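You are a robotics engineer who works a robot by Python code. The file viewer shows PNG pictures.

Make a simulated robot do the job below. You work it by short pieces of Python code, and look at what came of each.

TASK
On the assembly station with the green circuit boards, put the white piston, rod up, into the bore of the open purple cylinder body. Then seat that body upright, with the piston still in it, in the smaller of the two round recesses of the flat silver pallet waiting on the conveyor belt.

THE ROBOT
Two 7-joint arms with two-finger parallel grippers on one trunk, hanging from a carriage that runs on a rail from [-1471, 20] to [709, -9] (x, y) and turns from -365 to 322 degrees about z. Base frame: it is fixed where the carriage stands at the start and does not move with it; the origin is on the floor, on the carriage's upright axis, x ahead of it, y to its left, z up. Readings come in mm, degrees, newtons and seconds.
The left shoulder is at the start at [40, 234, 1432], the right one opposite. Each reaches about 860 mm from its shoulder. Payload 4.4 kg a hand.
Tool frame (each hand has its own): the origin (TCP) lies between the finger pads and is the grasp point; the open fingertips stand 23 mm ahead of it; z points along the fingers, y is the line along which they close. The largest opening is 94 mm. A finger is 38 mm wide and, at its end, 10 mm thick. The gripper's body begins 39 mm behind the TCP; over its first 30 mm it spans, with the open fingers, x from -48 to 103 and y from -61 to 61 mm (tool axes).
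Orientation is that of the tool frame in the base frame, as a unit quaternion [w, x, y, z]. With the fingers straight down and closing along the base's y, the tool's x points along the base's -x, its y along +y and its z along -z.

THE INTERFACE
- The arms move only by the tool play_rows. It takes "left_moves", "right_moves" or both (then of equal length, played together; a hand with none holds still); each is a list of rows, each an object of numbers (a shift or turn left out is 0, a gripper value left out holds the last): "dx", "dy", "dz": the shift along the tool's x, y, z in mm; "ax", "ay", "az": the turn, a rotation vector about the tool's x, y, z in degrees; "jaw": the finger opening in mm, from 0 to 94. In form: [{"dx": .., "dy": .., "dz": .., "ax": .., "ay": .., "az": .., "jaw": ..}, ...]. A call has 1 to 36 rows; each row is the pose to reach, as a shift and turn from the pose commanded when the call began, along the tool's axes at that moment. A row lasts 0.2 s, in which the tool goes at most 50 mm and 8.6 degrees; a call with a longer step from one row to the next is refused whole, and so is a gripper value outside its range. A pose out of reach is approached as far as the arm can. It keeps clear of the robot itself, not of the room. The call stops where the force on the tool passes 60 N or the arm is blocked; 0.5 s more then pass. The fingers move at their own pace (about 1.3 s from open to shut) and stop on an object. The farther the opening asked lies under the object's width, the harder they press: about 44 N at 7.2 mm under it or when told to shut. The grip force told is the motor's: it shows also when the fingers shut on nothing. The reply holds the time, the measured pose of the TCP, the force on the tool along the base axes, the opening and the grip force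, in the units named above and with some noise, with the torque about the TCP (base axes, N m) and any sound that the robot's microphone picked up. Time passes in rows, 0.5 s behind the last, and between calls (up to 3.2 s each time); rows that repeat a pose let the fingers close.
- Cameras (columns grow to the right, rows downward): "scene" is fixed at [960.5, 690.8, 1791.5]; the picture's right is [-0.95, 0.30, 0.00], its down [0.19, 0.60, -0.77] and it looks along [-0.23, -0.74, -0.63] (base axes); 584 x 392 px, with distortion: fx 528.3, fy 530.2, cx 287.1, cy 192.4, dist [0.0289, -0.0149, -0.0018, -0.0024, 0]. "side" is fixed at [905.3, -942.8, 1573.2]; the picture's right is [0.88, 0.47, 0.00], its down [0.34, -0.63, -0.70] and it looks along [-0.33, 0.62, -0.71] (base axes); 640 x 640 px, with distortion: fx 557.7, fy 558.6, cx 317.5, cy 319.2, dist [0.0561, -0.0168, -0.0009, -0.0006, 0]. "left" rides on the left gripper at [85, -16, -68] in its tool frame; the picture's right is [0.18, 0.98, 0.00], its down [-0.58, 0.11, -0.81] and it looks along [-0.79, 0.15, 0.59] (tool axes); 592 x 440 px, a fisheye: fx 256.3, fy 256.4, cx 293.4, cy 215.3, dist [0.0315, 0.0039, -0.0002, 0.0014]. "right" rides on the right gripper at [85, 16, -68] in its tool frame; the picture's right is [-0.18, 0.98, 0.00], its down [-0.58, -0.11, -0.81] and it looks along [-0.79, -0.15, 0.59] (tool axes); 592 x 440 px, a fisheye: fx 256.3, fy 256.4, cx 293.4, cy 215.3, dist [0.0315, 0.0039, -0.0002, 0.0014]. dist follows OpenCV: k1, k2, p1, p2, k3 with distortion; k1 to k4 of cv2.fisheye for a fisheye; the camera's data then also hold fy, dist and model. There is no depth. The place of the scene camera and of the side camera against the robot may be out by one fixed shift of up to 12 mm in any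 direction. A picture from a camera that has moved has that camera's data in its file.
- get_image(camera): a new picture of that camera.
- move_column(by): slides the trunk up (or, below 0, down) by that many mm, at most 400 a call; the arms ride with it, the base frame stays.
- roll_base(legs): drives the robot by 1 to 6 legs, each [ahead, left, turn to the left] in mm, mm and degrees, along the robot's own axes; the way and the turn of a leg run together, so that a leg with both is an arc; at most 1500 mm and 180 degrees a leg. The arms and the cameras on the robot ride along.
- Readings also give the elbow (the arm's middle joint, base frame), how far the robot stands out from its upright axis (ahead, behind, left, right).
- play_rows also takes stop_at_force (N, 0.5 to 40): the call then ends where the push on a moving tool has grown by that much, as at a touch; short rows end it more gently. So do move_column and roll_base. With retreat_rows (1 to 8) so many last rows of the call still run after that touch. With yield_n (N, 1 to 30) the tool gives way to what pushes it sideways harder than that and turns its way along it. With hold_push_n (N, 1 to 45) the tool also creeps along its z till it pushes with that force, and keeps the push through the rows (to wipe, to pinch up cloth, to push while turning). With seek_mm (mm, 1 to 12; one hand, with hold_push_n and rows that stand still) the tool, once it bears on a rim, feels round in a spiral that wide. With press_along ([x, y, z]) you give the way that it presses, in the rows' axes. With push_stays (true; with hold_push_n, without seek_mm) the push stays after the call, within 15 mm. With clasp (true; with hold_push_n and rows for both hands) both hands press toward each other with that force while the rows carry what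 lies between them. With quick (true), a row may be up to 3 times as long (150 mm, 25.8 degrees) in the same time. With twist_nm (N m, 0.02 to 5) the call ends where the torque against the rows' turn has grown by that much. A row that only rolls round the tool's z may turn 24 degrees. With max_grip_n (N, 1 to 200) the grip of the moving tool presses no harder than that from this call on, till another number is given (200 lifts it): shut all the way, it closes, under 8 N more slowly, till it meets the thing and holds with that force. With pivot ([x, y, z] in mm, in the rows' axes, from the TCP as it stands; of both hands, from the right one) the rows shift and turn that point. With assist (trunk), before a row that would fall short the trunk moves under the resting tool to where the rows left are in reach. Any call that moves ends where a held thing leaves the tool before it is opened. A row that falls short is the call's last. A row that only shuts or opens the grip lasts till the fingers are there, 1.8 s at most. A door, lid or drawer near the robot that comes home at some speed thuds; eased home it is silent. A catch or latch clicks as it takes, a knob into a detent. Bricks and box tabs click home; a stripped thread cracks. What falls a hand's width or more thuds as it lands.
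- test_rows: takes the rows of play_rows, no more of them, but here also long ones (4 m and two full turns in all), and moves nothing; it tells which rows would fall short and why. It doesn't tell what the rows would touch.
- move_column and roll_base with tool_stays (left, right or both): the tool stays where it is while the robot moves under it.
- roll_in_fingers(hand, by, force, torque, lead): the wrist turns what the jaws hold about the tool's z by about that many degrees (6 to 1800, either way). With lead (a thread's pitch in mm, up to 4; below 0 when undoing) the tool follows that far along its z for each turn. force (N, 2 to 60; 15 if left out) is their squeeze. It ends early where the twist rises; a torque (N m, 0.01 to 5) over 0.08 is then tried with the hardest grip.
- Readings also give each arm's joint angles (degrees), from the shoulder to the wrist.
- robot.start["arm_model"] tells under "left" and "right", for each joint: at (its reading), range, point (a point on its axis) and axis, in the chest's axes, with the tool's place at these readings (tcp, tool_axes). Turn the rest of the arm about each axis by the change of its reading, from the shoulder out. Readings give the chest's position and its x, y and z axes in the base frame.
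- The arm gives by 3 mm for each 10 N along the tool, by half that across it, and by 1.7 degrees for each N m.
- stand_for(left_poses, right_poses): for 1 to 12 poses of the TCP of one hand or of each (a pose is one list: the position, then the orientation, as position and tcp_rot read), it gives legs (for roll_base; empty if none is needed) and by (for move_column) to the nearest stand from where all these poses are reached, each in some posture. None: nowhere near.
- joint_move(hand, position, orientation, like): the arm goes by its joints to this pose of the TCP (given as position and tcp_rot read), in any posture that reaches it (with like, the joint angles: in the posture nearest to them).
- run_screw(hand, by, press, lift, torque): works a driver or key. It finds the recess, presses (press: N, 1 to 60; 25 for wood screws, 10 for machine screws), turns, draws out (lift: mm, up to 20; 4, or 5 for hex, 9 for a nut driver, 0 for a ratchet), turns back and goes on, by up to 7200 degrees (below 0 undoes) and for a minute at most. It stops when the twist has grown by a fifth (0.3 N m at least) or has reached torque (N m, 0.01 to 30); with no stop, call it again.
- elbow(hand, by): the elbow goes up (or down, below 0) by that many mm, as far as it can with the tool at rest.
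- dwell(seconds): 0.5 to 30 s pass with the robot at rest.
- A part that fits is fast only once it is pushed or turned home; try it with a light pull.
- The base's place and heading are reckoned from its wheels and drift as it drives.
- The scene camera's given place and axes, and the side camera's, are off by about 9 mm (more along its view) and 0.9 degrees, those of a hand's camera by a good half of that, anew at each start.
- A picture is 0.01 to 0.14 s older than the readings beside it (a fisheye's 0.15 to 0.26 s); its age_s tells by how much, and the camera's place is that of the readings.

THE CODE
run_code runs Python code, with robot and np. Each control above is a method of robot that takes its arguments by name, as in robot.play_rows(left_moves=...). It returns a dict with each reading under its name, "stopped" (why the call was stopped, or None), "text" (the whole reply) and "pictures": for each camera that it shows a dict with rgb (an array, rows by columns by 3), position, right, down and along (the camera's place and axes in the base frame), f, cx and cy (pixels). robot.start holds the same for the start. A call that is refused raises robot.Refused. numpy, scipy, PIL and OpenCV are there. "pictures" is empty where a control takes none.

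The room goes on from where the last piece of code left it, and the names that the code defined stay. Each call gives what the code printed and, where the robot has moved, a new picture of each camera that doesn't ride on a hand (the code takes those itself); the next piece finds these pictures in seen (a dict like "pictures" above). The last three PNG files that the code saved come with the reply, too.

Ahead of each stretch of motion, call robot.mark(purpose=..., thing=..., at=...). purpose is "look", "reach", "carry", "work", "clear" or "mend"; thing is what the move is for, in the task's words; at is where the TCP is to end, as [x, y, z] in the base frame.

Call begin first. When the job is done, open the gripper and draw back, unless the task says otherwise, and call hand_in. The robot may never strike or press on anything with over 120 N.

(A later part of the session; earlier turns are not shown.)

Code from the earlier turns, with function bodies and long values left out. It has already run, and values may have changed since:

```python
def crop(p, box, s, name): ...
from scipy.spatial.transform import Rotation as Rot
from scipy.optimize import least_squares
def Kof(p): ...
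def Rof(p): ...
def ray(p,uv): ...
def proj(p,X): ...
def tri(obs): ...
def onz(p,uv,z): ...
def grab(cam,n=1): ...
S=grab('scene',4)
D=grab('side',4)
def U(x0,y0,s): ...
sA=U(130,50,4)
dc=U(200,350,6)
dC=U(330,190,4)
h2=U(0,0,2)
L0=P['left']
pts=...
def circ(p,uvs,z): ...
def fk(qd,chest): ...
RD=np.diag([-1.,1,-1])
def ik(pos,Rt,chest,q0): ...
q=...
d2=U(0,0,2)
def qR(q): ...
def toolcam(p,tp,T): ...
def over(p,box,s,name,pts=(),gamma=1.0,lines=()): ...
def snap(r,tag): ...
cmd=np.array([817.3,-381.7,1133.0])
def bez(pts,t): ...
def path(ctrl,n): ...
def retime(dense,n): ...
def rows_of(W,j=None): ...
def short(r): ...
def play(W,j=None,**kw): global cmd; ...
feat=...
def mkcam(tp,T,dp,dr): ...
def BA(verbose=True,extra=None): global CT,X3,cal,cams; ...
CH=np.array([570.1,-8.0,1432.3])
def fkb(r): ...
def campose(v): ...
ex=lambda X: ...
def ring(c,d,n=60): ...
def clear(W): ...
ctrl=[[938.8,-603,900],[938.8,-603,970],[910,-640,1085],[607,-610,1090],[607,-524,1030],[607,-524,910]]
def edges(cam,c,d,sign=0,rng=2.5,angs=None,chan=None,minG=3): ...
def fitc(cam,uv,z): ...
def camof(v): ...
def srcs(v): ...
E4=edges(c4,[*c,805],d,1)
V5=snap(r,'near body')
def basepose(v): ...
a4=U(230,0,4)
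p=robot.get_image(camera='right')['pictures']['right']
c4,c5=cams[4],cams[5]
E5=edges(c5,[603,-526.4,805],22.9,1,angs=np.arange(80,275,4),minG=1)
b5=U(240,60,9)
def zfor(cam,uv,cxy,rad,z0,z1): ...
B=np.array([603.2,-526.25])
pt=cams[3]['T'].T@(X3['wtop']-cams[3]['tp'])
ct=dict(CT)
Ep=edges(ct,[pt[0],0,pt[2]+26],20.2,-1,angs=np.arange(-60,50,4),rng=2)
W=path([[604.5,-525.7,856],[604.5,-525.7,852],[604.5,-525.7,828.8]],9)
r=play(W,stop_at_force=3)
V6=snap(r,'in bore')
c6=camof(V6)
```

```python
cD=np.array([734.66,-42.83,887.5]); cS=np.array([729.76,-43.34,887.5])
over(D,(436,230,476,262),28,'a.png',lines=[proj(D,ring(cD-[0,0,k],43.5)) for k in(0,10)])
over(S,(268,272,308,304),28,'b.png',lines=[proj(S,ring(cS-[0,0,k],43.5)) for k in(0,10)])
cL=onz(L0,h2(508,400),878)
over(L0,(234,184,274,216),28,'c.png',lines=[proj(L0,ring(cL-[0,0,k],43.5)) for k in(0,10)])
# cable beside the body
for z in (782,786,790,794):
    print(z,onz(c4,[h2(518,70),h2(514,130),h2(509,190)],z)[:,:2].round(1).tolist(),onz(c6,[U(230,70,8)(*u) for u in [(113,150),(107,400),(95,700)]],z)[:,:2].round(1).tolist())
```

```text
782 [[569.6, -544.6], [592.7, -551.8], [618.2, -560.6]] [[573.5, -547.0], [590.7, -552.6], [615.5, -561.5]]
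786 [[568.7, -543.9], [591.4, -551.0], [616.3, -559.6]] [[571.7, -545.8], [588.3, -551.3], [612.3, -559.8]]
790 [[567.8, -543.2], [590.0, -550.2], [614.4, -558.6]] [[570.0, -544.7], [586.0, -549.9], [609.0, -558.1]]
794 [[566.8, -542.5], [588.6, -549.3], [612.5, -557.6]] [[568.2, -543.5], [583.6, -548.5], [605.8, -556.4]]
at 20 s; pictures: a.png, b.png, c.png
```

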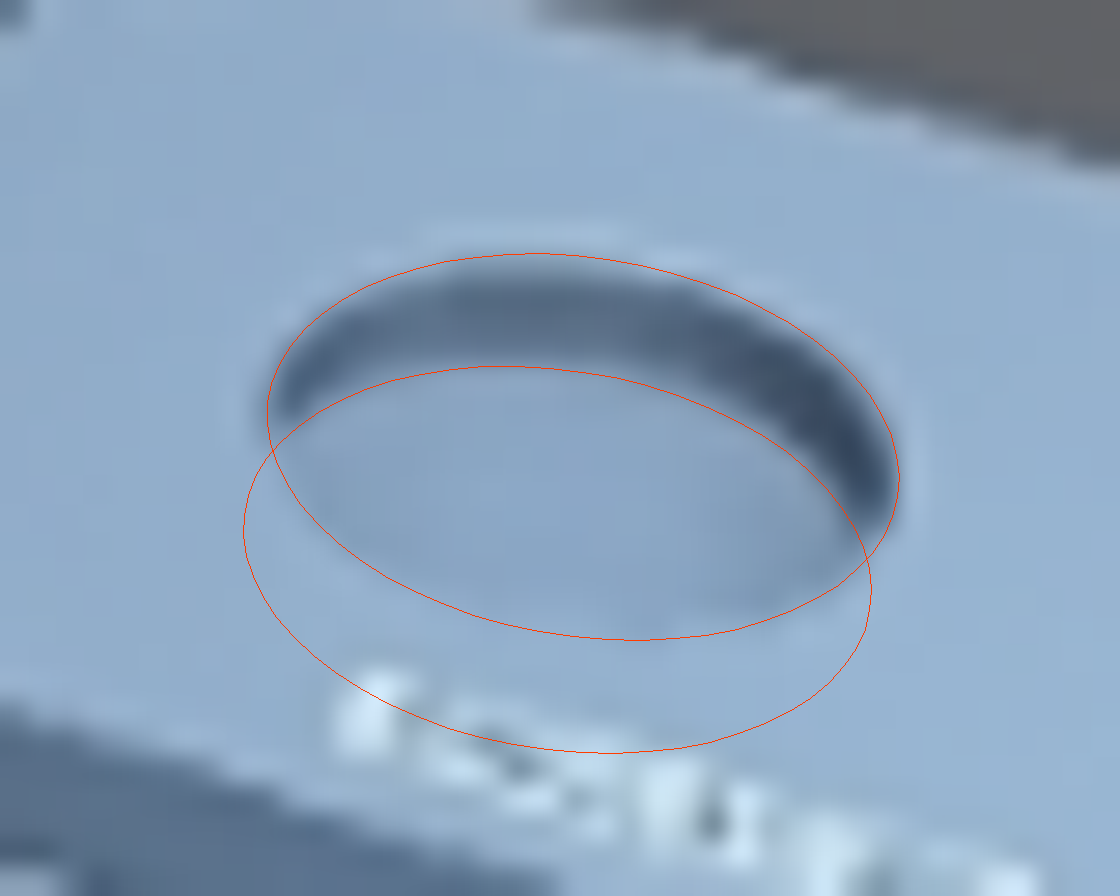

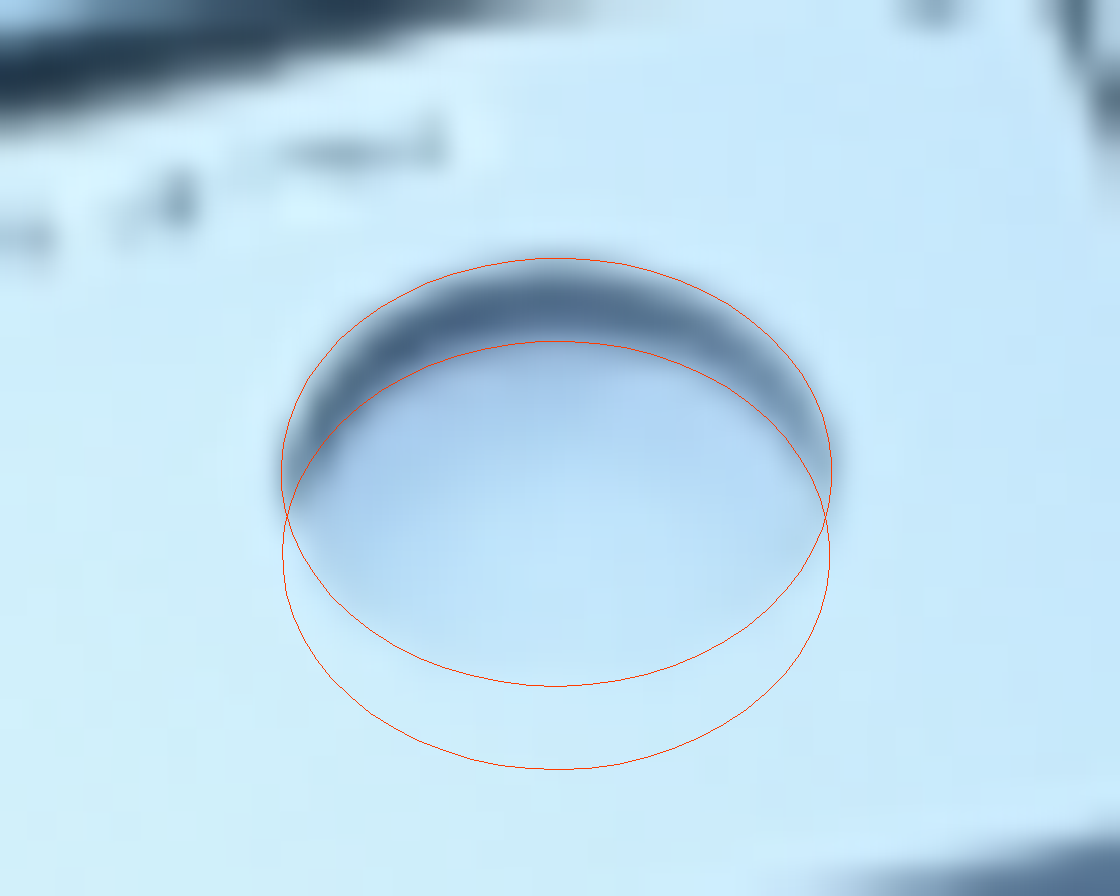

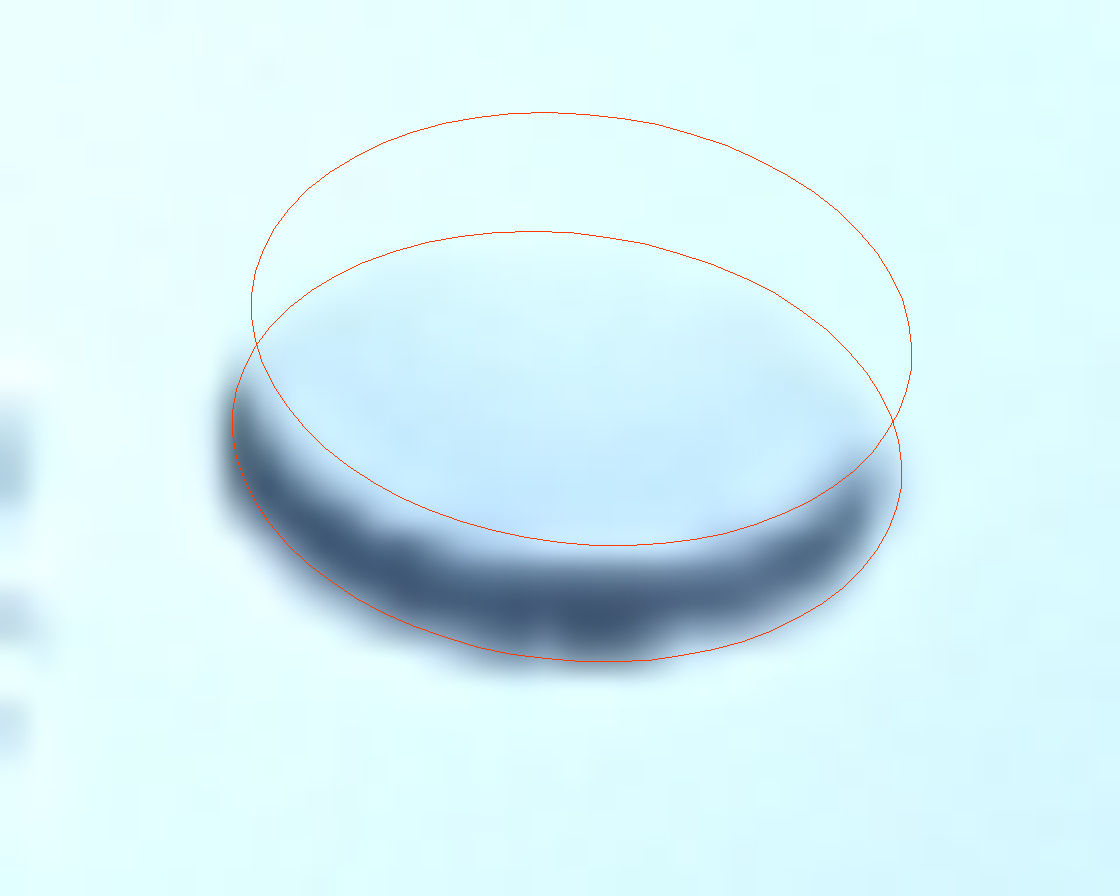

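```python
robot.mark(purpose='clear',thing='white piston',at=cmd.tolist())
r=play([cmd.copy()],[52])
V7=snap(r,'released'); V7['cmd']=cmd.copy(); srcs(V7)
c7=camof(V7)
over(V7,(210,70,390,220),7,'a.png',gamma=0.6,lines=[proj(c7,ring([*B,805],23)),proj(c7,ring([*B,812],5))])
```

```text
cmd [ 604.5 -525.7  828.8]
time_s: 21.1
right_position: [605.3, -526.9, 829.6]
right_tcp_rot: [0.0, -0.003, 1.0, 0.0]
right_ft_force: [0.9, -0.3, -0.6]
right_mean force: [0.14, 0.03, -0.1]
right_wrist_torque: [0.0, 0.0, 0.0]
right_width: 52.4
right_grasp_force: 0.1
right_joint angles: [15.9, 75.0, -111.2, 93.9, -14.2, -18.9, 108.8]
right_elbow: [637.0, -595.0, 1309.9]
right joints allow a turn about the tool's z of: [310.0, -310.0]
trunk travel left (down, up): [-569.0, 201.0]
chest position: [570.1, -8.1, 1432.3]
released 7 cam in tool [ 85.9  16.4 -67.9]
[ 604.5 -525.7  828.8] read [ 0.8 -1.2  0.8] cam [-0.3 -0.7  0.5] fk [-0.3 -0.6  0.3] [array([0.01, 0.15, 0.05]), array([-0.  ,  0.05,  0.06])]
at 21 s; pictures: scene, side, a.png
```

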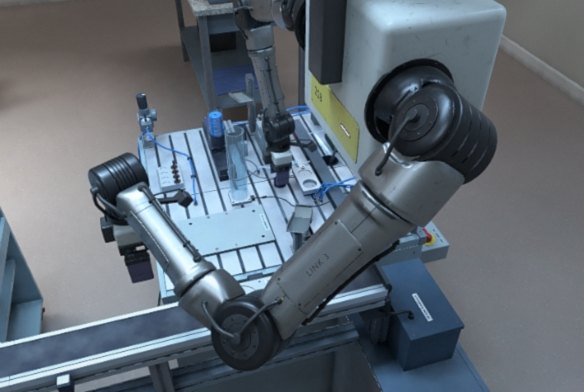

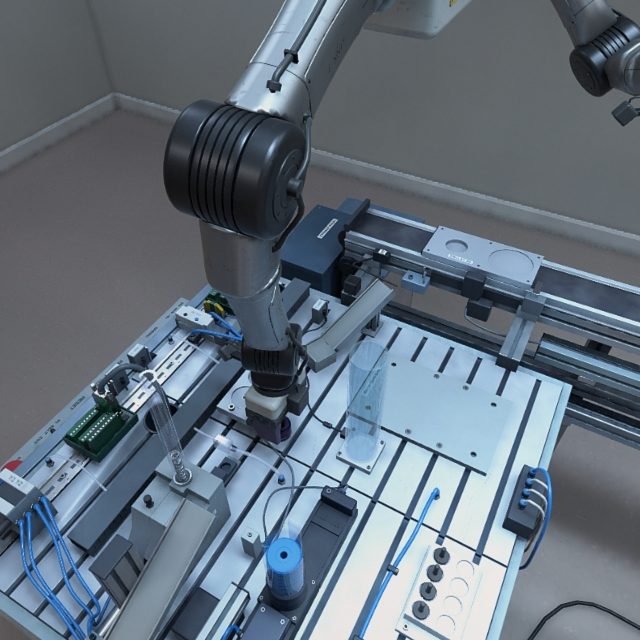

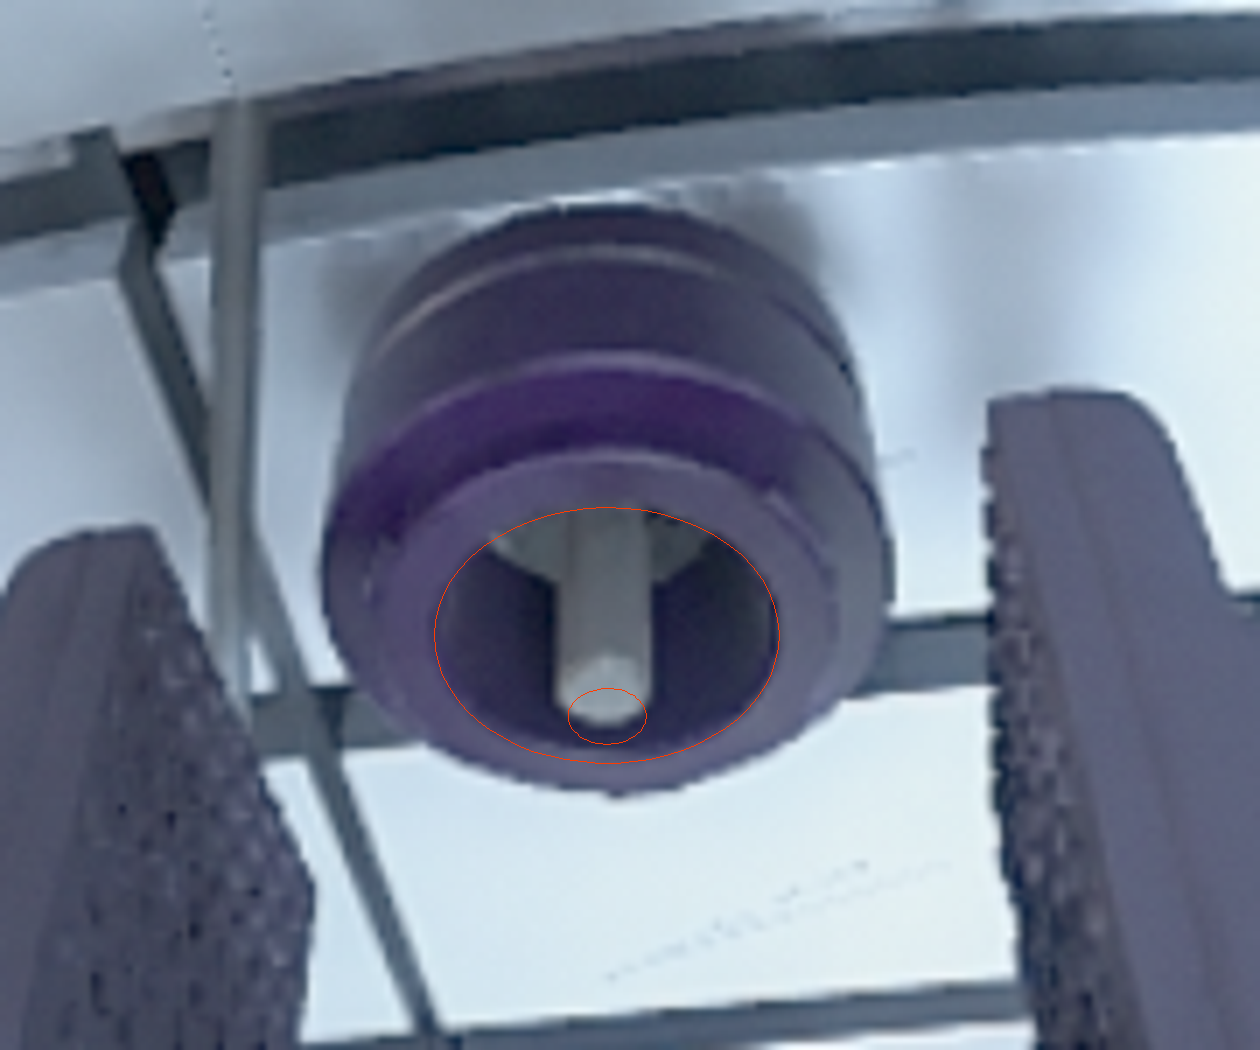

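```python
off=np.array([603.2-609.2,-526.3+521.8,-9])
for z in (782,786,790,794): print(z,(onz(D,[dc(330,478),dc(360,509),dc(420,570),dc(460,605)],z+9)+off).round(1).tolist())
E7=edges(c7,[*B,805],22.5,0,rng=2,minG=1)
for z in (804,805,806,807): print(z,fitc(c7,E7,z),fitc(c5,E5,z)[0],fitc(c4,E4,z)[0])
print(c7['tp'])
a7=U(210,70,7)
for z in (800,801,802,803): print(z,circ(c7,[a7(321,580),a7(345,660),a7(430,745),a7(850,690),a7(894,580),a7(610,349),a7(440,400)],z))
print(proj(CT,[cal[7],-(52.4+cal[6])/2,cal[8]]),a7(152,524),proj(CT,[cal[7],(52.4+cal[6])/2,cal[8]]),a7(986,402),proj(CT,[-cal[7],-(52.4+cal[6])/2,cal[8]]),a7(317,885))
```

```text
782 [[566.4, -542.9, 782.0], [579.0, -547.4, 782.0], [603.3, -555.9, 782.0], [618.2, -559.9, 782.0]]
786 [[568.1, -544.9, 786.0], [580.6, -549.4, 786.0], [604.8, -557.9, 786.0], [619.6, -561.9, 786.0]]
790 [[569.8, -547.0, 790.0], [582.2, -551.4, 790.0], [606.3, -559.9, 790.0], [621.1, -563.9, 790.0]]
794 [[571.6, -549.1, 794.0], [583.9, -553.5, 794.0], [607.8, -561.9, 794.0], [622.5, -565.9, 794.0]]
804 (array([ 603.85, -526.44,   23.46]), 69, 0.12) [ 603.87 -526.28   23.28] [ 603.66 -526.51   23.07]
805 (array([ 602.96, -526.3 ,   23.2 ]), 69, 0.12) [ 603.19 -526.19   23.08] [ 603.2  -526.42   22.94]
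806 (array([ 602.08, -526.15,   22.94]), 69, 0.12) [ 602.52 -526.09   22.89] [ 602.75 -526.33   22.8 ]
807 (array([ 601.19, -526.01,   22.68]), 69, 0.11) [ 601.85 -525.99   22.69] [ 602.29 -526.24   22.67]
[ 604.33983954 -526.32997638  829.19977883]
800 (array([ 603.17, -526.12]), np.float64(39.42), array([ 0.03, -0.02,  0.08, -0.01, -0.08,  0.28, -0.29]))
801 (array([ 602.32, -525.98]), np.float64(39.0), array([ 0.03, -0.02,  0.08, -0.01, -0.08,  0.28, -0.28]))
802 (array([ 601.48, -525.85]), np.float64(38.58), array([ 0.03, -0.02,  0.08, -0.01, -0.08,  0.28, -0.28]))
803 (array([ 600.64, -525.71]), np.float64(38.17), array([ 0.03, -0.02,  0.08, -0.01, -0.08,  0.27, -0.28]))
[228.99787952 144.87529169] (231.28571428571428, 144.42857142857144) [353.65981668 126.71978989] (350.42857142857144, 127.0) [252.56304885 195.968699  ] (254.85714285714286, 196.0)
at 21 s; pictures: none, as the robot has not moved
```

```python
robot.mark(purpose='reach',thing='purple cylinder body',at=[603.4,-525.7,815])
W=list(path([[603.4,-525.7,822],[603.4,-525.7,815]],4)); W+=[W[-1]]*2
r=play(W,[52]*5+[0],max_grip_n=20)
V8=snap(r,'grip body'); V8['cmd']=cmd.copy(); srcs(V8)
c8=camof(V8)
over(V8,(210,80,390,230),7,'a.png',gamma=0.6,lines=[proj(c8,ring([*B,805],23)),proj(c8,ring([*B,780],39.5))])
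```

```text
cmd [ 603.4 -525.7  815. ]
time_s: 23.6
right_position: [605.5, -527.3, 815.5]
right_tcp_rot: [0.0, -0.003, 1.0, 0.0]
right_ft_force: [0.1, 0.1, -1.0]
right_mean force: [0.26, 0.03, -0.06]
right_wrist_torque: [-0.01, 0.0, -0.01]
right_width: 38.7
right_grasp_force: 17.2
right_joint angles: [16.3, 72.7, -112.6, 90.8, -17.1, -18.2, 112.8]
right_elbow: [644.5, -589.8, 1294.2]
right joints allow a turn about the tool's z of: [310.0, -310.0]
trunk travel left (down, up): [-569.0, 201.0]
chest position: [570.1, -8.1, 1432.7]
grip body 8 cam in tool [ 86.6  16.2 -67.9]
[ 603.4 -525.7  815. ] read [ 2.1 -1.6  0.5] cam [ 0.6 -1.1  0.4] fk [-0.1 -1.5  0.1] [array([ 0.02, -0.  ,  0.2 ]), array([0.01, 0.06, 0.09])]
at 24 s; pictures: scene, side, a.png
```

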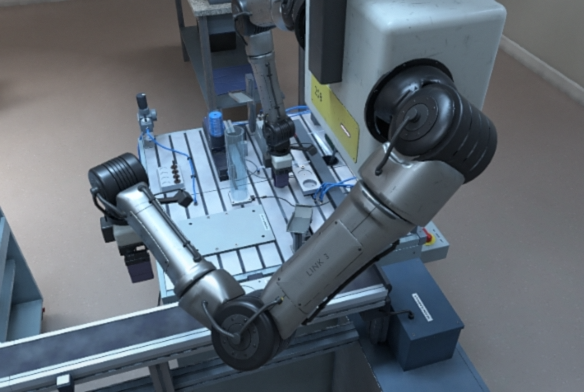

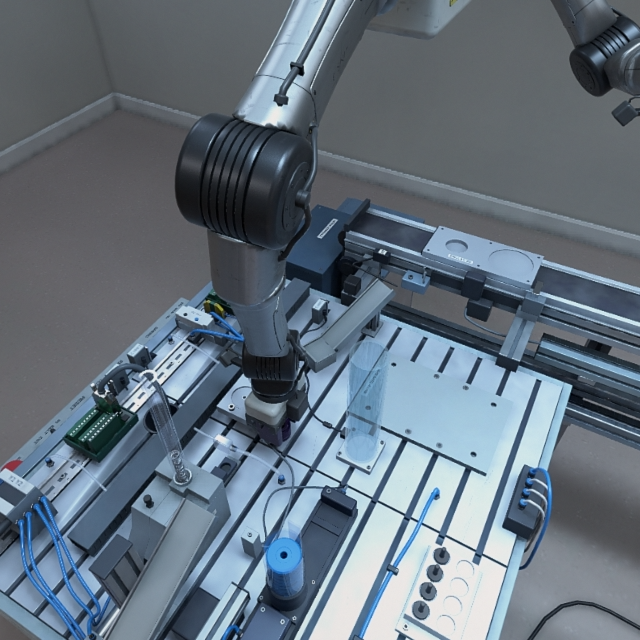

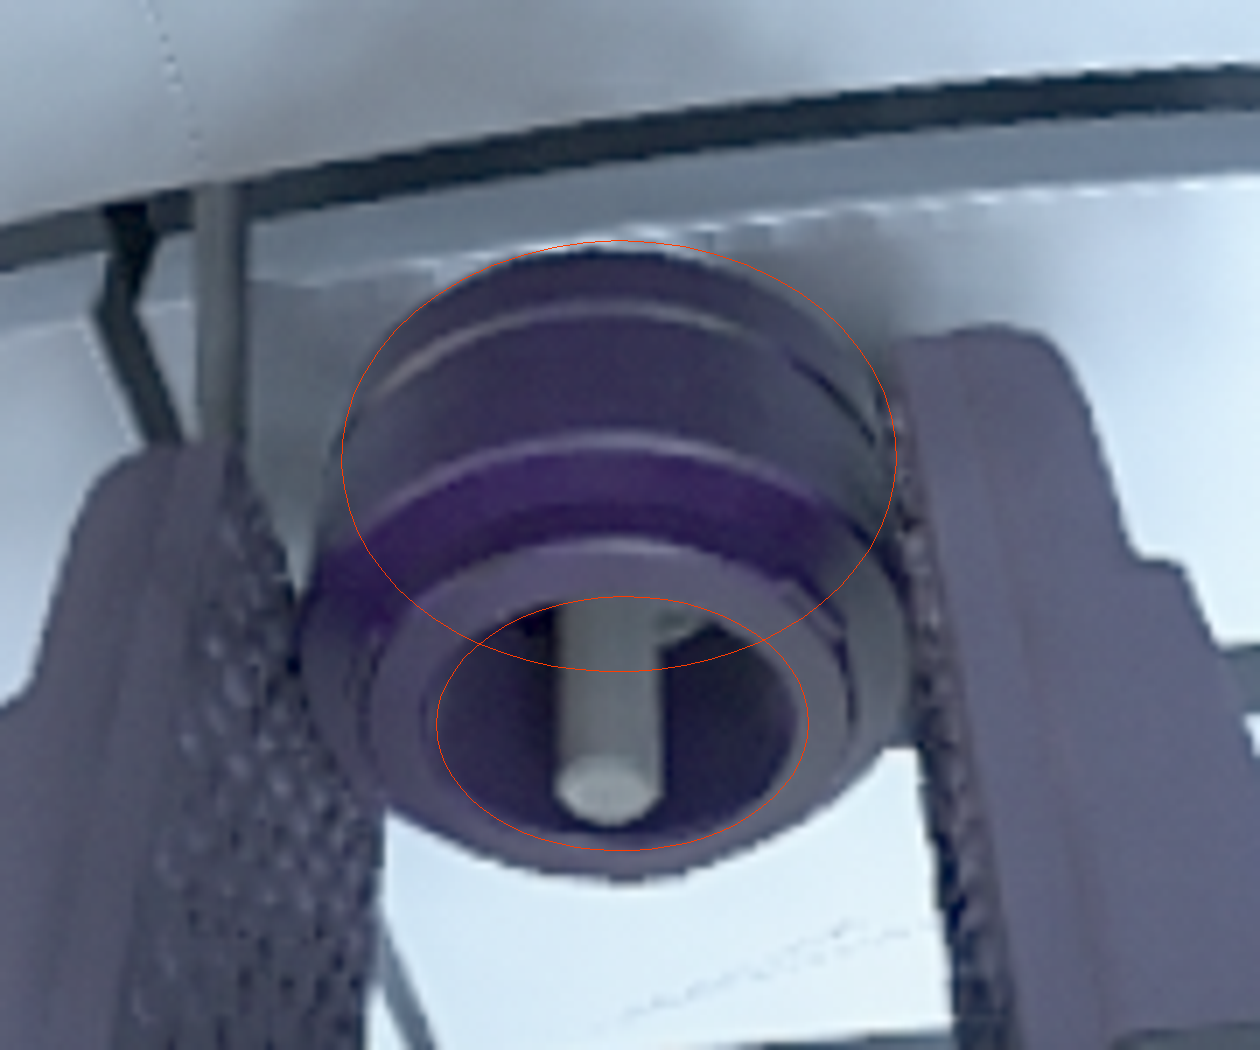

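```python
ct=dict(CT); ct['rgb']=V8['rgb']
E8=edges(ct,[0.7,0,10.2],23,0,rng=2,minG=.8)
for z in (9.5,10.2,11): print(z,fitc(ct,E8,z))
known={'body top':[*B,805],'white disc':X3['wbase'],'plate hole1':X3['hole'],'plate hole2':X3['h3'],'black4':X3['b4']-[0,0,22],'chute low a':X3['cht']}
def recal(p,k):
    def mk(x):
        c=dict(p); c['position']=p['position']+x[:3]; c['right'],c['down'],c['along']=Rof(p)@Rot.from_rotvec(x[3:]).as_matrix().T; return c
    f=lambda x:np.r_[np.concatenate([(proj(mk(x),X)-pts[n][k][1])/(1.5 if 'chute' in n else .4) for n,X in known.items()]),x[:3]/8,x[3:]/np.radians(.7)]
    s=least_squares(f,np.zeros(6),x_scale='jac'); print(s.x[:3].round(1),np.degrees(s.x[3:]).round(2),s.fun.round(1)); return mk(s.x)
S2=recal(S,0);D2=recal(D,1)
for n in ['pal small','pal h1','pal h2','pal h3','pal h4','tube top']: print(n,*tri([(S2,pts[n][0][1]),(D2,pts[n][1][1])]))
print('pin',tri([(S2,sA(649,877)),(D2,dC(378,312))]),'sensor',tri([(S2,sA(812,857)),(D2,dC(209,247))]),cL)
ctrl=[[603.4,-525.7,880],[600,-525.7,960],[595,-430,990],[680,-250,985],[730,-90,985],[730,-46,985],[730,-46,960]]
W=path(ctrl,26); print(clear(path(ctrl,200))); print(robot.test_rows(right_moves=rows_of(list(W)+[np.array([730,-46,900.])]))['text'])
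q=np.array(r['right_joint angles'])
for w in list(W)+[np.array([730,-46,900.])]:
    q,e=ik(w,RD,CH,q); el=fk(q,CH)[2][3]
    print(w.round(0),q.round(0),el.round(0),round(np.hypot(max(0,np.hypot(el[0]-738,el[1]+497)-28),el[2]-1015)))
```

```text
9.5 (array([ 1.26,  0.04, 22.99]), 68, 0.11)
10.2 (array([ 0.51, -0.08, 23.21]), 68, 0.11)
11 (array([-0.34, -0.23, 23.46]), 68, 0.11)
Traceback (most recent call last):
  File "code28", line 11, in <module>
    S2=recal(S,0);D2=recal(D,1)
  File "code28", line 10, in recal
    s=least_squares(f,np.zeros(6),x_scale='jac'); print(s.x[:3].round(1),np.degrees(s.x[3:]).round(2),s.fun.round(1)); return mk(s.x)
  File "code28", line 9, in <lambda>
    f=lambda x:np.r_[np.concatenate([(proj(mk(x),X)-pts[n][k][1])/(1.5 if 'chute' in n else .4) for n,X in known.items()]),x[:3]/8,x[3:]/np.radians(.7)]
                                                    ~~~^^^
KeyError: 'chute low a'
at 24 s; pictures: none, as the robot has not moved
```

```python
pts['chute low a']=[(S,sA(665,622)),(D,d2(629,719))]
S2=recal(S,0);D2=recal(D,1)
for n in ['pal small','pal h1','pal h2','pal h3','pal h4','tube top']: print(n,*tri([(S2,pts[n][0][1]),(D2,pts[n][1][1])]))
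print('pin',tri([(S2,sA(649,877)),(D2,dC(378,312))]),'sensor',tri([(S2,sA(812,857)),(D2,dC(209,247))]),cL)
ctrl=[[603.4,-525.7,880],[600,-525.7,960],[595,-430,990],[680,-250,985],[730,-90,985],[730,-46,985],[730,-46,960]]
W=path(ctrl,26); print(clear(path(ctrl,200))); print(robot.test_rows(right_moves=rows_of(list(W)+[np.array([730,-46,900.])]))['text'])
q=np.array(r['right_joint angles'])
for w in list(W)+[np.array([730,-46,900.])]:
    q,e=ik(w,RD,CH,q); el=fk(q,CH)[2][3]
    print(w.round(0),q.round(0),el.round(0),round(np.hypot(max(0,np.hypot(el[0]-738,el[1]+497)-28),el[2]-1015)))
```

```text
[2.4 9.  4.8] [ 0.04 -0.17 -0.08] [ 0.9 -0.  -0.4 -0.3 -0.2  0.3  0.   0.4 -0.1  0.1 -0.5 -1.3  0.3  1.1
  0.6  0.1 -0.2 -0.1]
[-2.2  1.  -3. ] [-0.5   0.08  0.12] [-0.5  0.1 -0.1  0.   0.2  0.7  0.  -0.5  0.2 -0.5  0.7  1.2 -0.3  0.1
 -0.4 -0.7  0.1  0.2]
pal small [729.6 -46.3 874.9] [0.2 0.2]
pal h1 [684.7 -85.  875.6] [0.7 0.7]
pal h2 [685.7  -6.7 875.3] [0.3 0.3]
pal h3 [877.6 -85.9 875.9] [0.4 0.4]
pal h4 [879.1  -8.9 875.3] [0.3 0.3]
tube top [ 737.5 -497.2 1017.2] [1.5 1.5]
pin (array([ 694. , -116.3,  855.6]), array([2.7, 2.7])) sensor (array([ 597.1, -104. ,  852.3]), array([0., 0.])) [722.96669124 -49.76209053 878.        ]
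{'tube': 41, 'spring': 104, 'mag': 118, 'chute': 49, 'sbox': 70}
every row is in reach
[ 603. -526.  818.] [  17.   73. -113.   92.  -16.  -19.  112.] [ 639. -592. 1298.] 303
[ 603. -526.  825.] [  18.   74. -114.   93.  -15.  -19.  111.] [ 639. -595. 1305.] 310
[ 603. -525.  837.] [  19.   76. -115.   96.  -14.  -20.  109.] [ 637. -599. 1316.] 322
[ 603. -524.  853.] [  21.   78. -116.   99.  -13.  -20.  107.] [ 634. -603. 1331.] 338
[ 603. -520.  872.] [  23.   81. -117.  103.  -10.  -22.  103.] [ 630. -608. 1348.] 357
[ 604. -512.  893.] [  24.   84. -117.  108.   -7.  -24.   99.] [ 624. -612. 1366.] 376
[ 605. -497.  914.] [  25.   87. -117.  114.   -4.  -27.   95.] [ 619. -615. 1381.] 392
[ 609. -475.  932.] [  26.   88. -117.  119.   -1.  -31.   92.] [ 615. -616. 1389.] 400
[ 615. -449.  946.] [  27.   88. -116.  124.    1.  -36.   90.] [ 616. -616. 1389.] 400
[ 622. -420.  956.] [  27.   87. -116.  129.    2.  -42.   90.] [ 621. -615. 1381.] 391
[ 631. -389.  964.] [  28.   84. -115.  133.    3.  -48.   90.] [ 630. -612. 1366.] 374
[ 640. -357.  970.] [  28.   80. -115.  136.    5.  -55.   91.] [ 643. -606. 1344.] 349
[ 650. -324.  975.] [  29.   75. -114.  139.    7.  -62.   93.] [ 659. -597. 1317.] 318
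[ 660. -292.  978.] [  29.   69. -112.  140.    9.  -69.   94.] [ 678. -583. 1288.] 284
[ 670. -259.  980.] [  30.   63. -111.  141.   11.  -75.   96.] [ 697. -564. 1258.] 248
[ 680. -228.  982.] [  30.   57. -109.  141.   14.  -80.   98.] [ 716. -541. 1230.] 216
[ 689. -197.  982.] [  31.   51. -107.  140.   17.  -84.  100.] [ 734. -515. 1206.] 191
[ 698. -168.  982.] [  31.   46. -106.  138.   19.  -88.  101.] [ 749. -489. 1185.] 170
[ 707. -141.  982.] [  31.   41. -104.  137.   22.  -91.  102.] [ 762. -463. 1169.] 154
[ 714. -117.  981.] [  32.   36. -103.  134.   24.  -93.  102.] [ 772. -438. 1156.] 146
[720. -95. 980.] [  32.   32. -102.  132.   25.  -94.  103.] [ 780. -416. 1146.] 145
[725. -76. 978.] [  32.   29. -101.  130.   26.  -95.  103.] [ 786. -397. 1138.] 148
[728. -60. 974.] [  32.   26. -100.  128.   27.  -96.  103.] [ 789. -382. 1133.] 153
[730. -50. 969.] [  32.   25. -100.  126.   27.  -95.  103.] [ 790. -371. 1129.] 157
[730. -46. 963.] [  31.   24. -100.  124.   27.  -95.  103.] [ 789. -368. 1127.] 157
[730. -46. 960.] [  31.   24. -101.  124.   27.  -94.  103.] [ 789. -368. 1126.] 157
[730. -46. 900.] [  29.   24. -102.  114.   23.  -85.  100.] [ 776. -365. 1118.] 150
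at 24 s; pictures: scene, side
```

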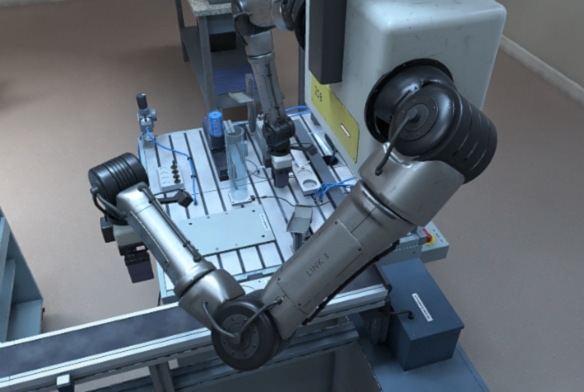

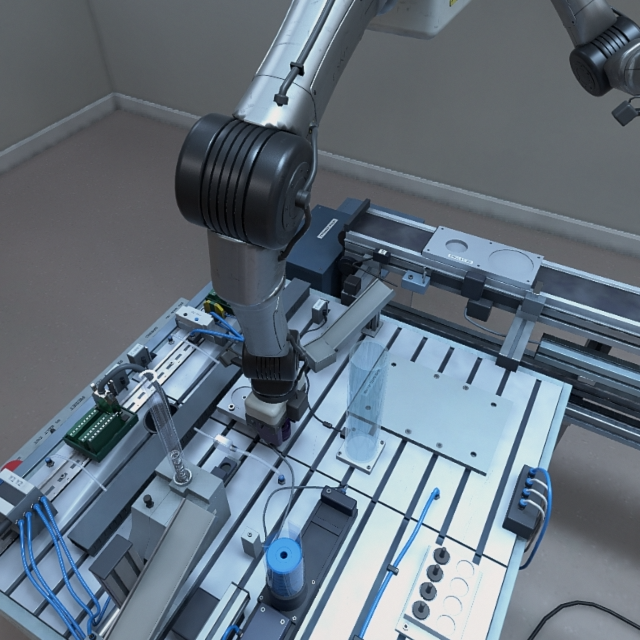

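```python
ctrl=[[603.4,-525.7,880],[600,-525.7,960],[595,-430,990],[680,-250,985],[730,-90,985],[730,-46,985],[730,-46,970]]
robot.mark(purpose='carry',thing='purple cylinder body',at=[730,-46,900])
r=play(path(ctrl,26))
V9=snap(r,'above pallet'); V9['cmd']=cmd.copy(); srcs(V9)
c9=camof(V9)
crop(V9,(0,0,592,440),2,'a.png')
over(V9,(210,20,390,220),6,'b.png',gamma=1.0,lines=[proj(c9,ring([729.6,-46.3,875],43.5))])
```

```text
cmd [730. -46. 970.]
time_s: 29.3
right_position: [730.1, -47.4, 969.2]
right_tcp_rot: [0.0, -0.003, 1.0, 0.0]
right_ft_force: [0.5, 0.1, -0.2]
right_wrist_torque: [-0.02, -0.01, 0.01]
right_width: 38.7
right_grasp_force: 16.8
right_joint angles: [32.0, 24.4, -100.7, 125.9, 27.3, -95.4, 103.6]
right_elbow: [793.9, -365.3, 1129.5]
right joints allow a turn about the tool's z of: [150.0, -320.0]
trunk travel left (down, up): [-569.0, 201.0]
chest position: [570.1, -8.0, 1431.8]
above pallet 9 cam in tool [ 86.6  16.  -68.7]
[730. -46. 970.] read [ 0.1 -1.4 -0.8] cam [-1.5 -1.2 -0.1] fk [-1.  -1.3  0.2] [array([ 0.08, -0.02,  0.09]), array([-0.  ,  0.06,  0.14])]
at 29 s; pictures: scene, side, a.png, b.png
```

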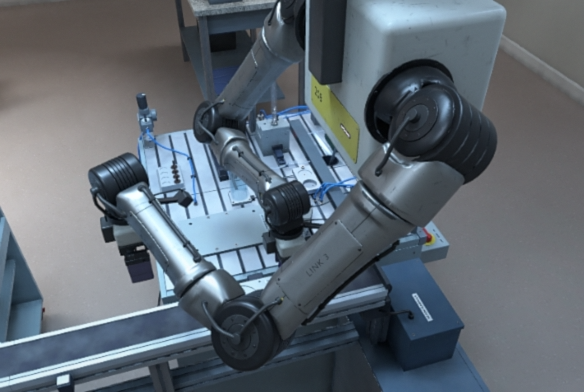

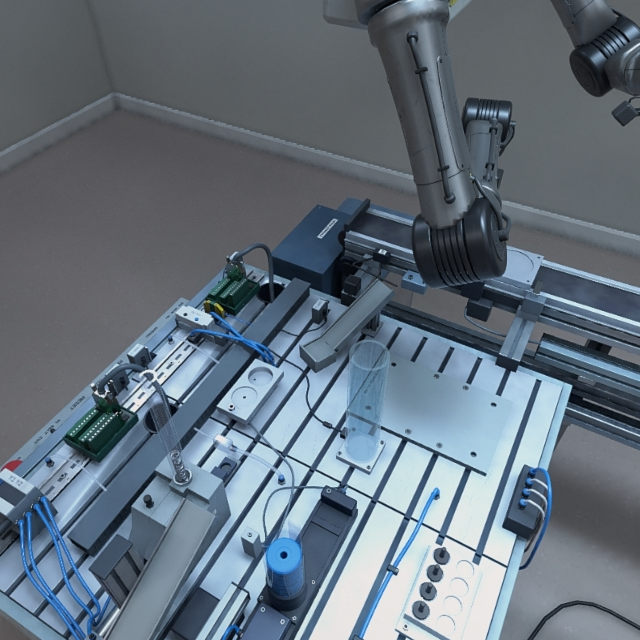

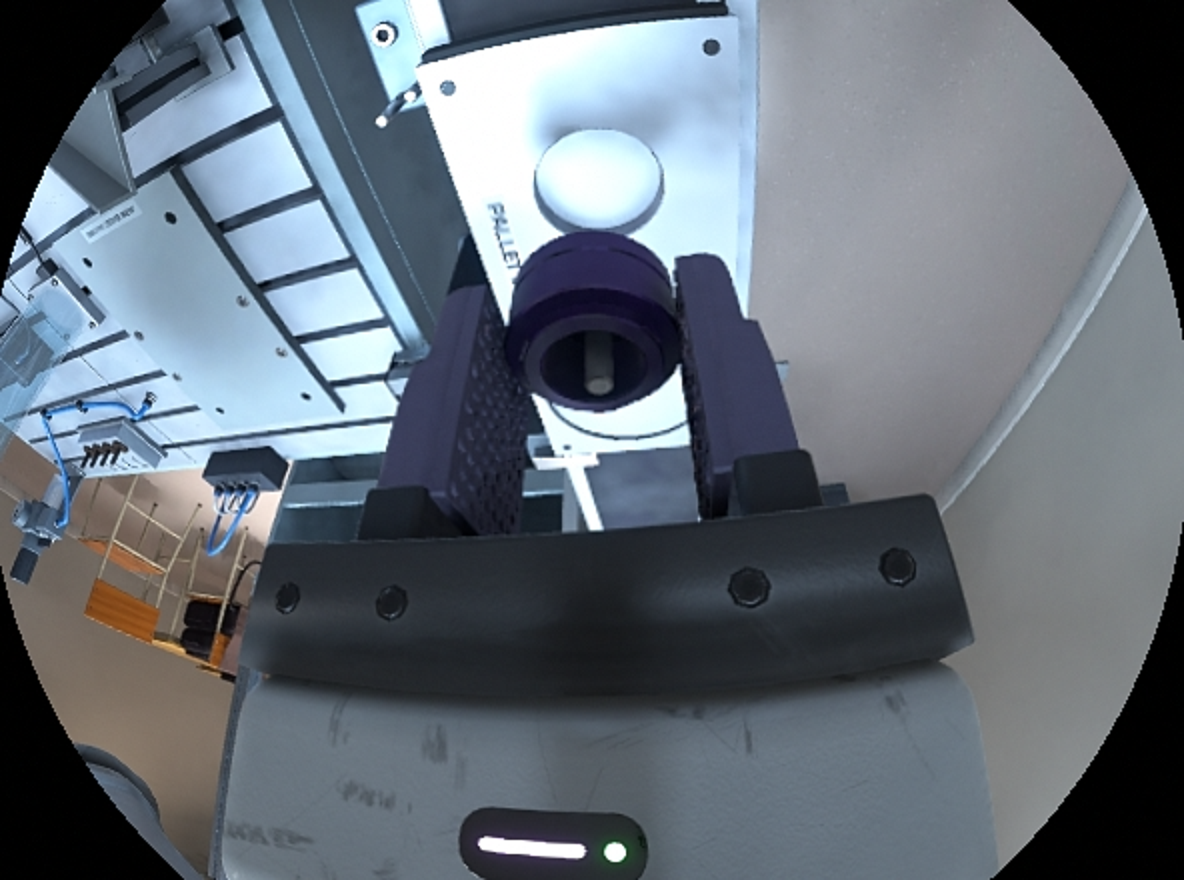

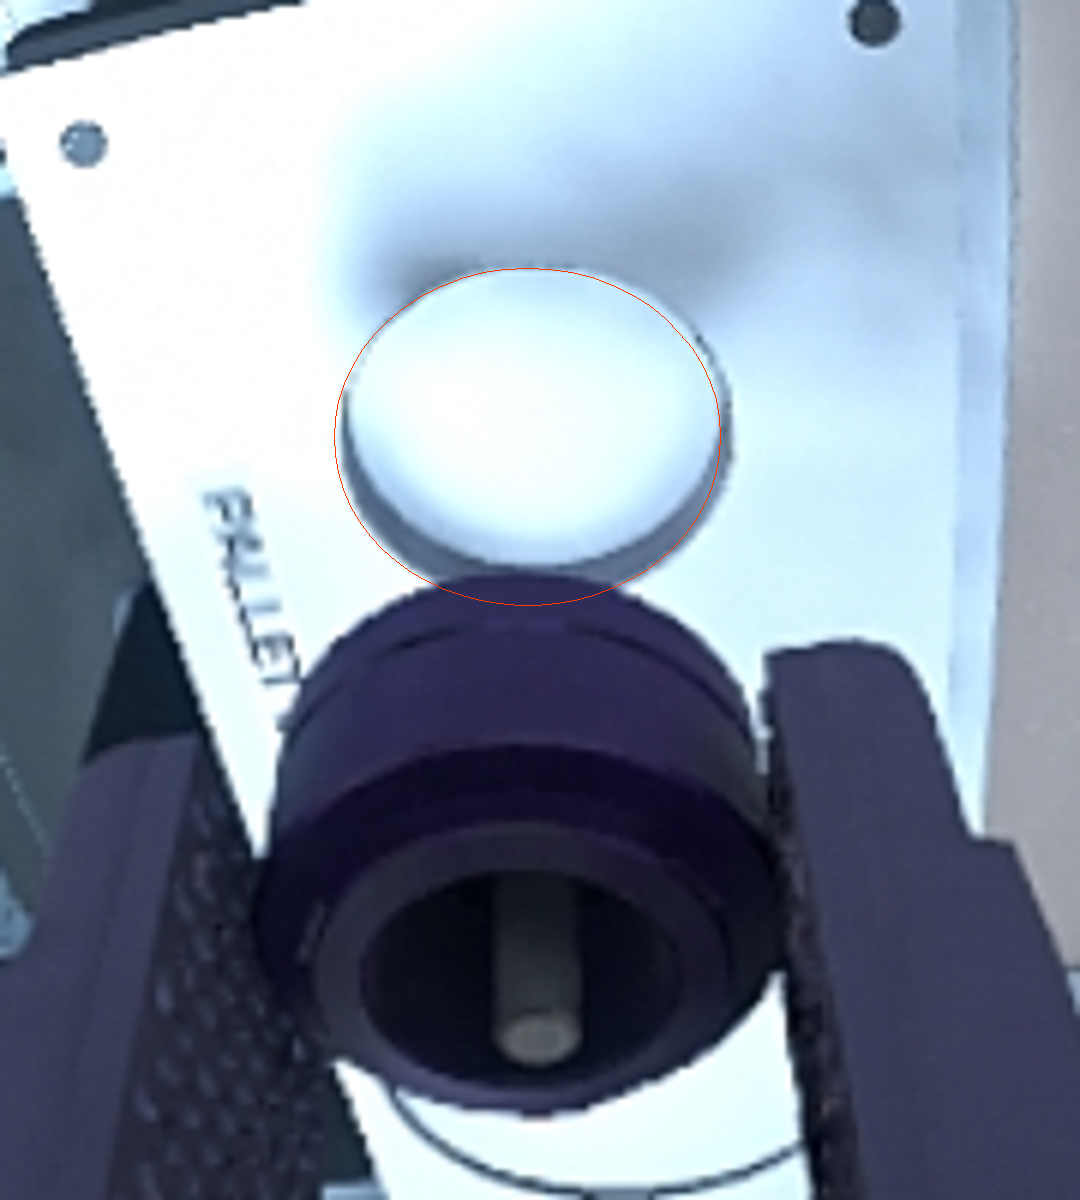

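```python
b9=U(210,20,6)
Ea=edges(c9,[729.6,-45.2,875],43.5,1,rng=2,angs=np.r_[np.arange(-95,-35,4),np.arange(20,85,4)])
Eb=edges(c9,[729.6,-45.2,875],43.5,-1,rng=2,angs=np.arange(115,230,4))
E9=np.r_[Ea,Eb]
for z in (873,875,877,879):
    h1,h2_,h3=[onz(c9,u,z) for u in (b9(84,144),b9(875,23),h2(567,447))]
    print(z,fitc(c9,E9,z),h1.round(1),h2_.round(1),h3.round(1),np.linalg.norm(h1-h2_).round(1),np.linalg.norm(h1-h3).round(1))
print(c9['tp'])
print([ (proj(c9,X3[k])*2+.5).round(1) for k in('hole','h2','h3','sc1')])
ct=dict(CT); ct['rgb']=V9['rgb']
print(fitc(ct,edges(ct,[0.5,0,10.2],23,1,rng=2,minG=.5),10.2))
Eo=edges(ct,[0.5,0,35],39.3,1,rng=2.5,angs=np.arange(-70,55,4))
for z in (33,34,35): print(z,fitc(ct,Eo,z))
```

```text
873 (array([730.67, -45.48,  44.4 ]), 61, 0.1) [685.1 -84.9 873. ] [686.2  -4.7 873. ] [882.  -87.2 873. ] 80.2 196.9
875 (array([729.66, -45.35,  43.86]), 61, 0.1) [684.6 -84.2 875. ] [685.7  -5.1 875. ] [879.1 -86.5 875. ] 79.2 194.5
877 (array([728.64, -45.21,  43.31]), 61, 0.1) [684.2 -83.6 877. ] [685.3  -5.4 877. ] [876.3 -85.9 877. ] 78.2 192.1
879 (array([727.63, -45.07,  42.76]), 61, 0.1) [683.7 -83.  879. ] [684.8  -5.8 879. ] [873.4 -85.2 879. ] 77.2 189.7
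[729.08930044 -47.29926602 970.11075714]
[array([219.8, 411.5]), array([ 88.3, 262.6]), array([170.5, 218.3]), array([139.9, 336. ])]
(array([ 0.57, -0.05, 23.22]), 72, 0.08)
33 (array([ 1.67,  0.14, 38.75]), 31, 0.08)
34 (array([ 0.87,  0.  , 39.14]), 31, 0.09)
35 (array([ 0.06, -0.13, 39.53]), 31, 0.09)
at 29 s; pictures: none, as the robot has not moved
```

```python
robot.mark(purpose='carry',thing='purple cylinder body',at=[730.3,-44.4,901])
r=play(path([[730.3,-44.4,950],[730.3,-44.4,919]],6))
V10=snap(r,'near pallet'); V10['cmd']=cmd.copy(); srcs(V10)
c10=camof(V10)
over(V10,(190,20,410,220),6,'b.png',gamma=0.9,lines=[proj(c10,ring([729.15,-45.3,876],43.6))],pts=[proj(c10,onz(c9,u,876)) for u in (b9(84,144),b9(875,23))])
print(c10['tp'])
```

```text
cmd [730.3 -44.4 919. ]
time_s: 30.8
right_position: [729.2, -45.7, 917.3]
right_tcp_rot: [0.0, -0.003, 1.0, -0.001]
right_ft_force: [0.2, -0.6, -0.7]
right_wrist_torque: [-0.03, 0.01, -0.04]
right_width: 38.7
right_grasp_force: 16.8
right_joint angles: [29.2, 24.2, -101.8, 117.4, 23.9, -88.1, 100.9]
right_elbow: [780.0, -366.5, 1119.6]
right joints allow a turn about the tool's z of: [150.0, -320.0]
trunk travel left (down, up): [-569.0, 201.0]
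chest position: [570.1, -8.1, 1431.8]
near pallet 10 cam in tool [ 84.7  14.8 -69.8]
[730.3 -44.4 919. ] read [-1.1 -1.3 -1.7] cam [-0.9 -2.3 -0.1] fk [-2.  -1.6 -0.3] [array([-0.01,  0.12,  0.08]), array([-0.  ,  0.03,  0.03])]
[728.51568669 -46.06383662 918.56383124]
at 31 s; pictures: scene, side, b.png
```

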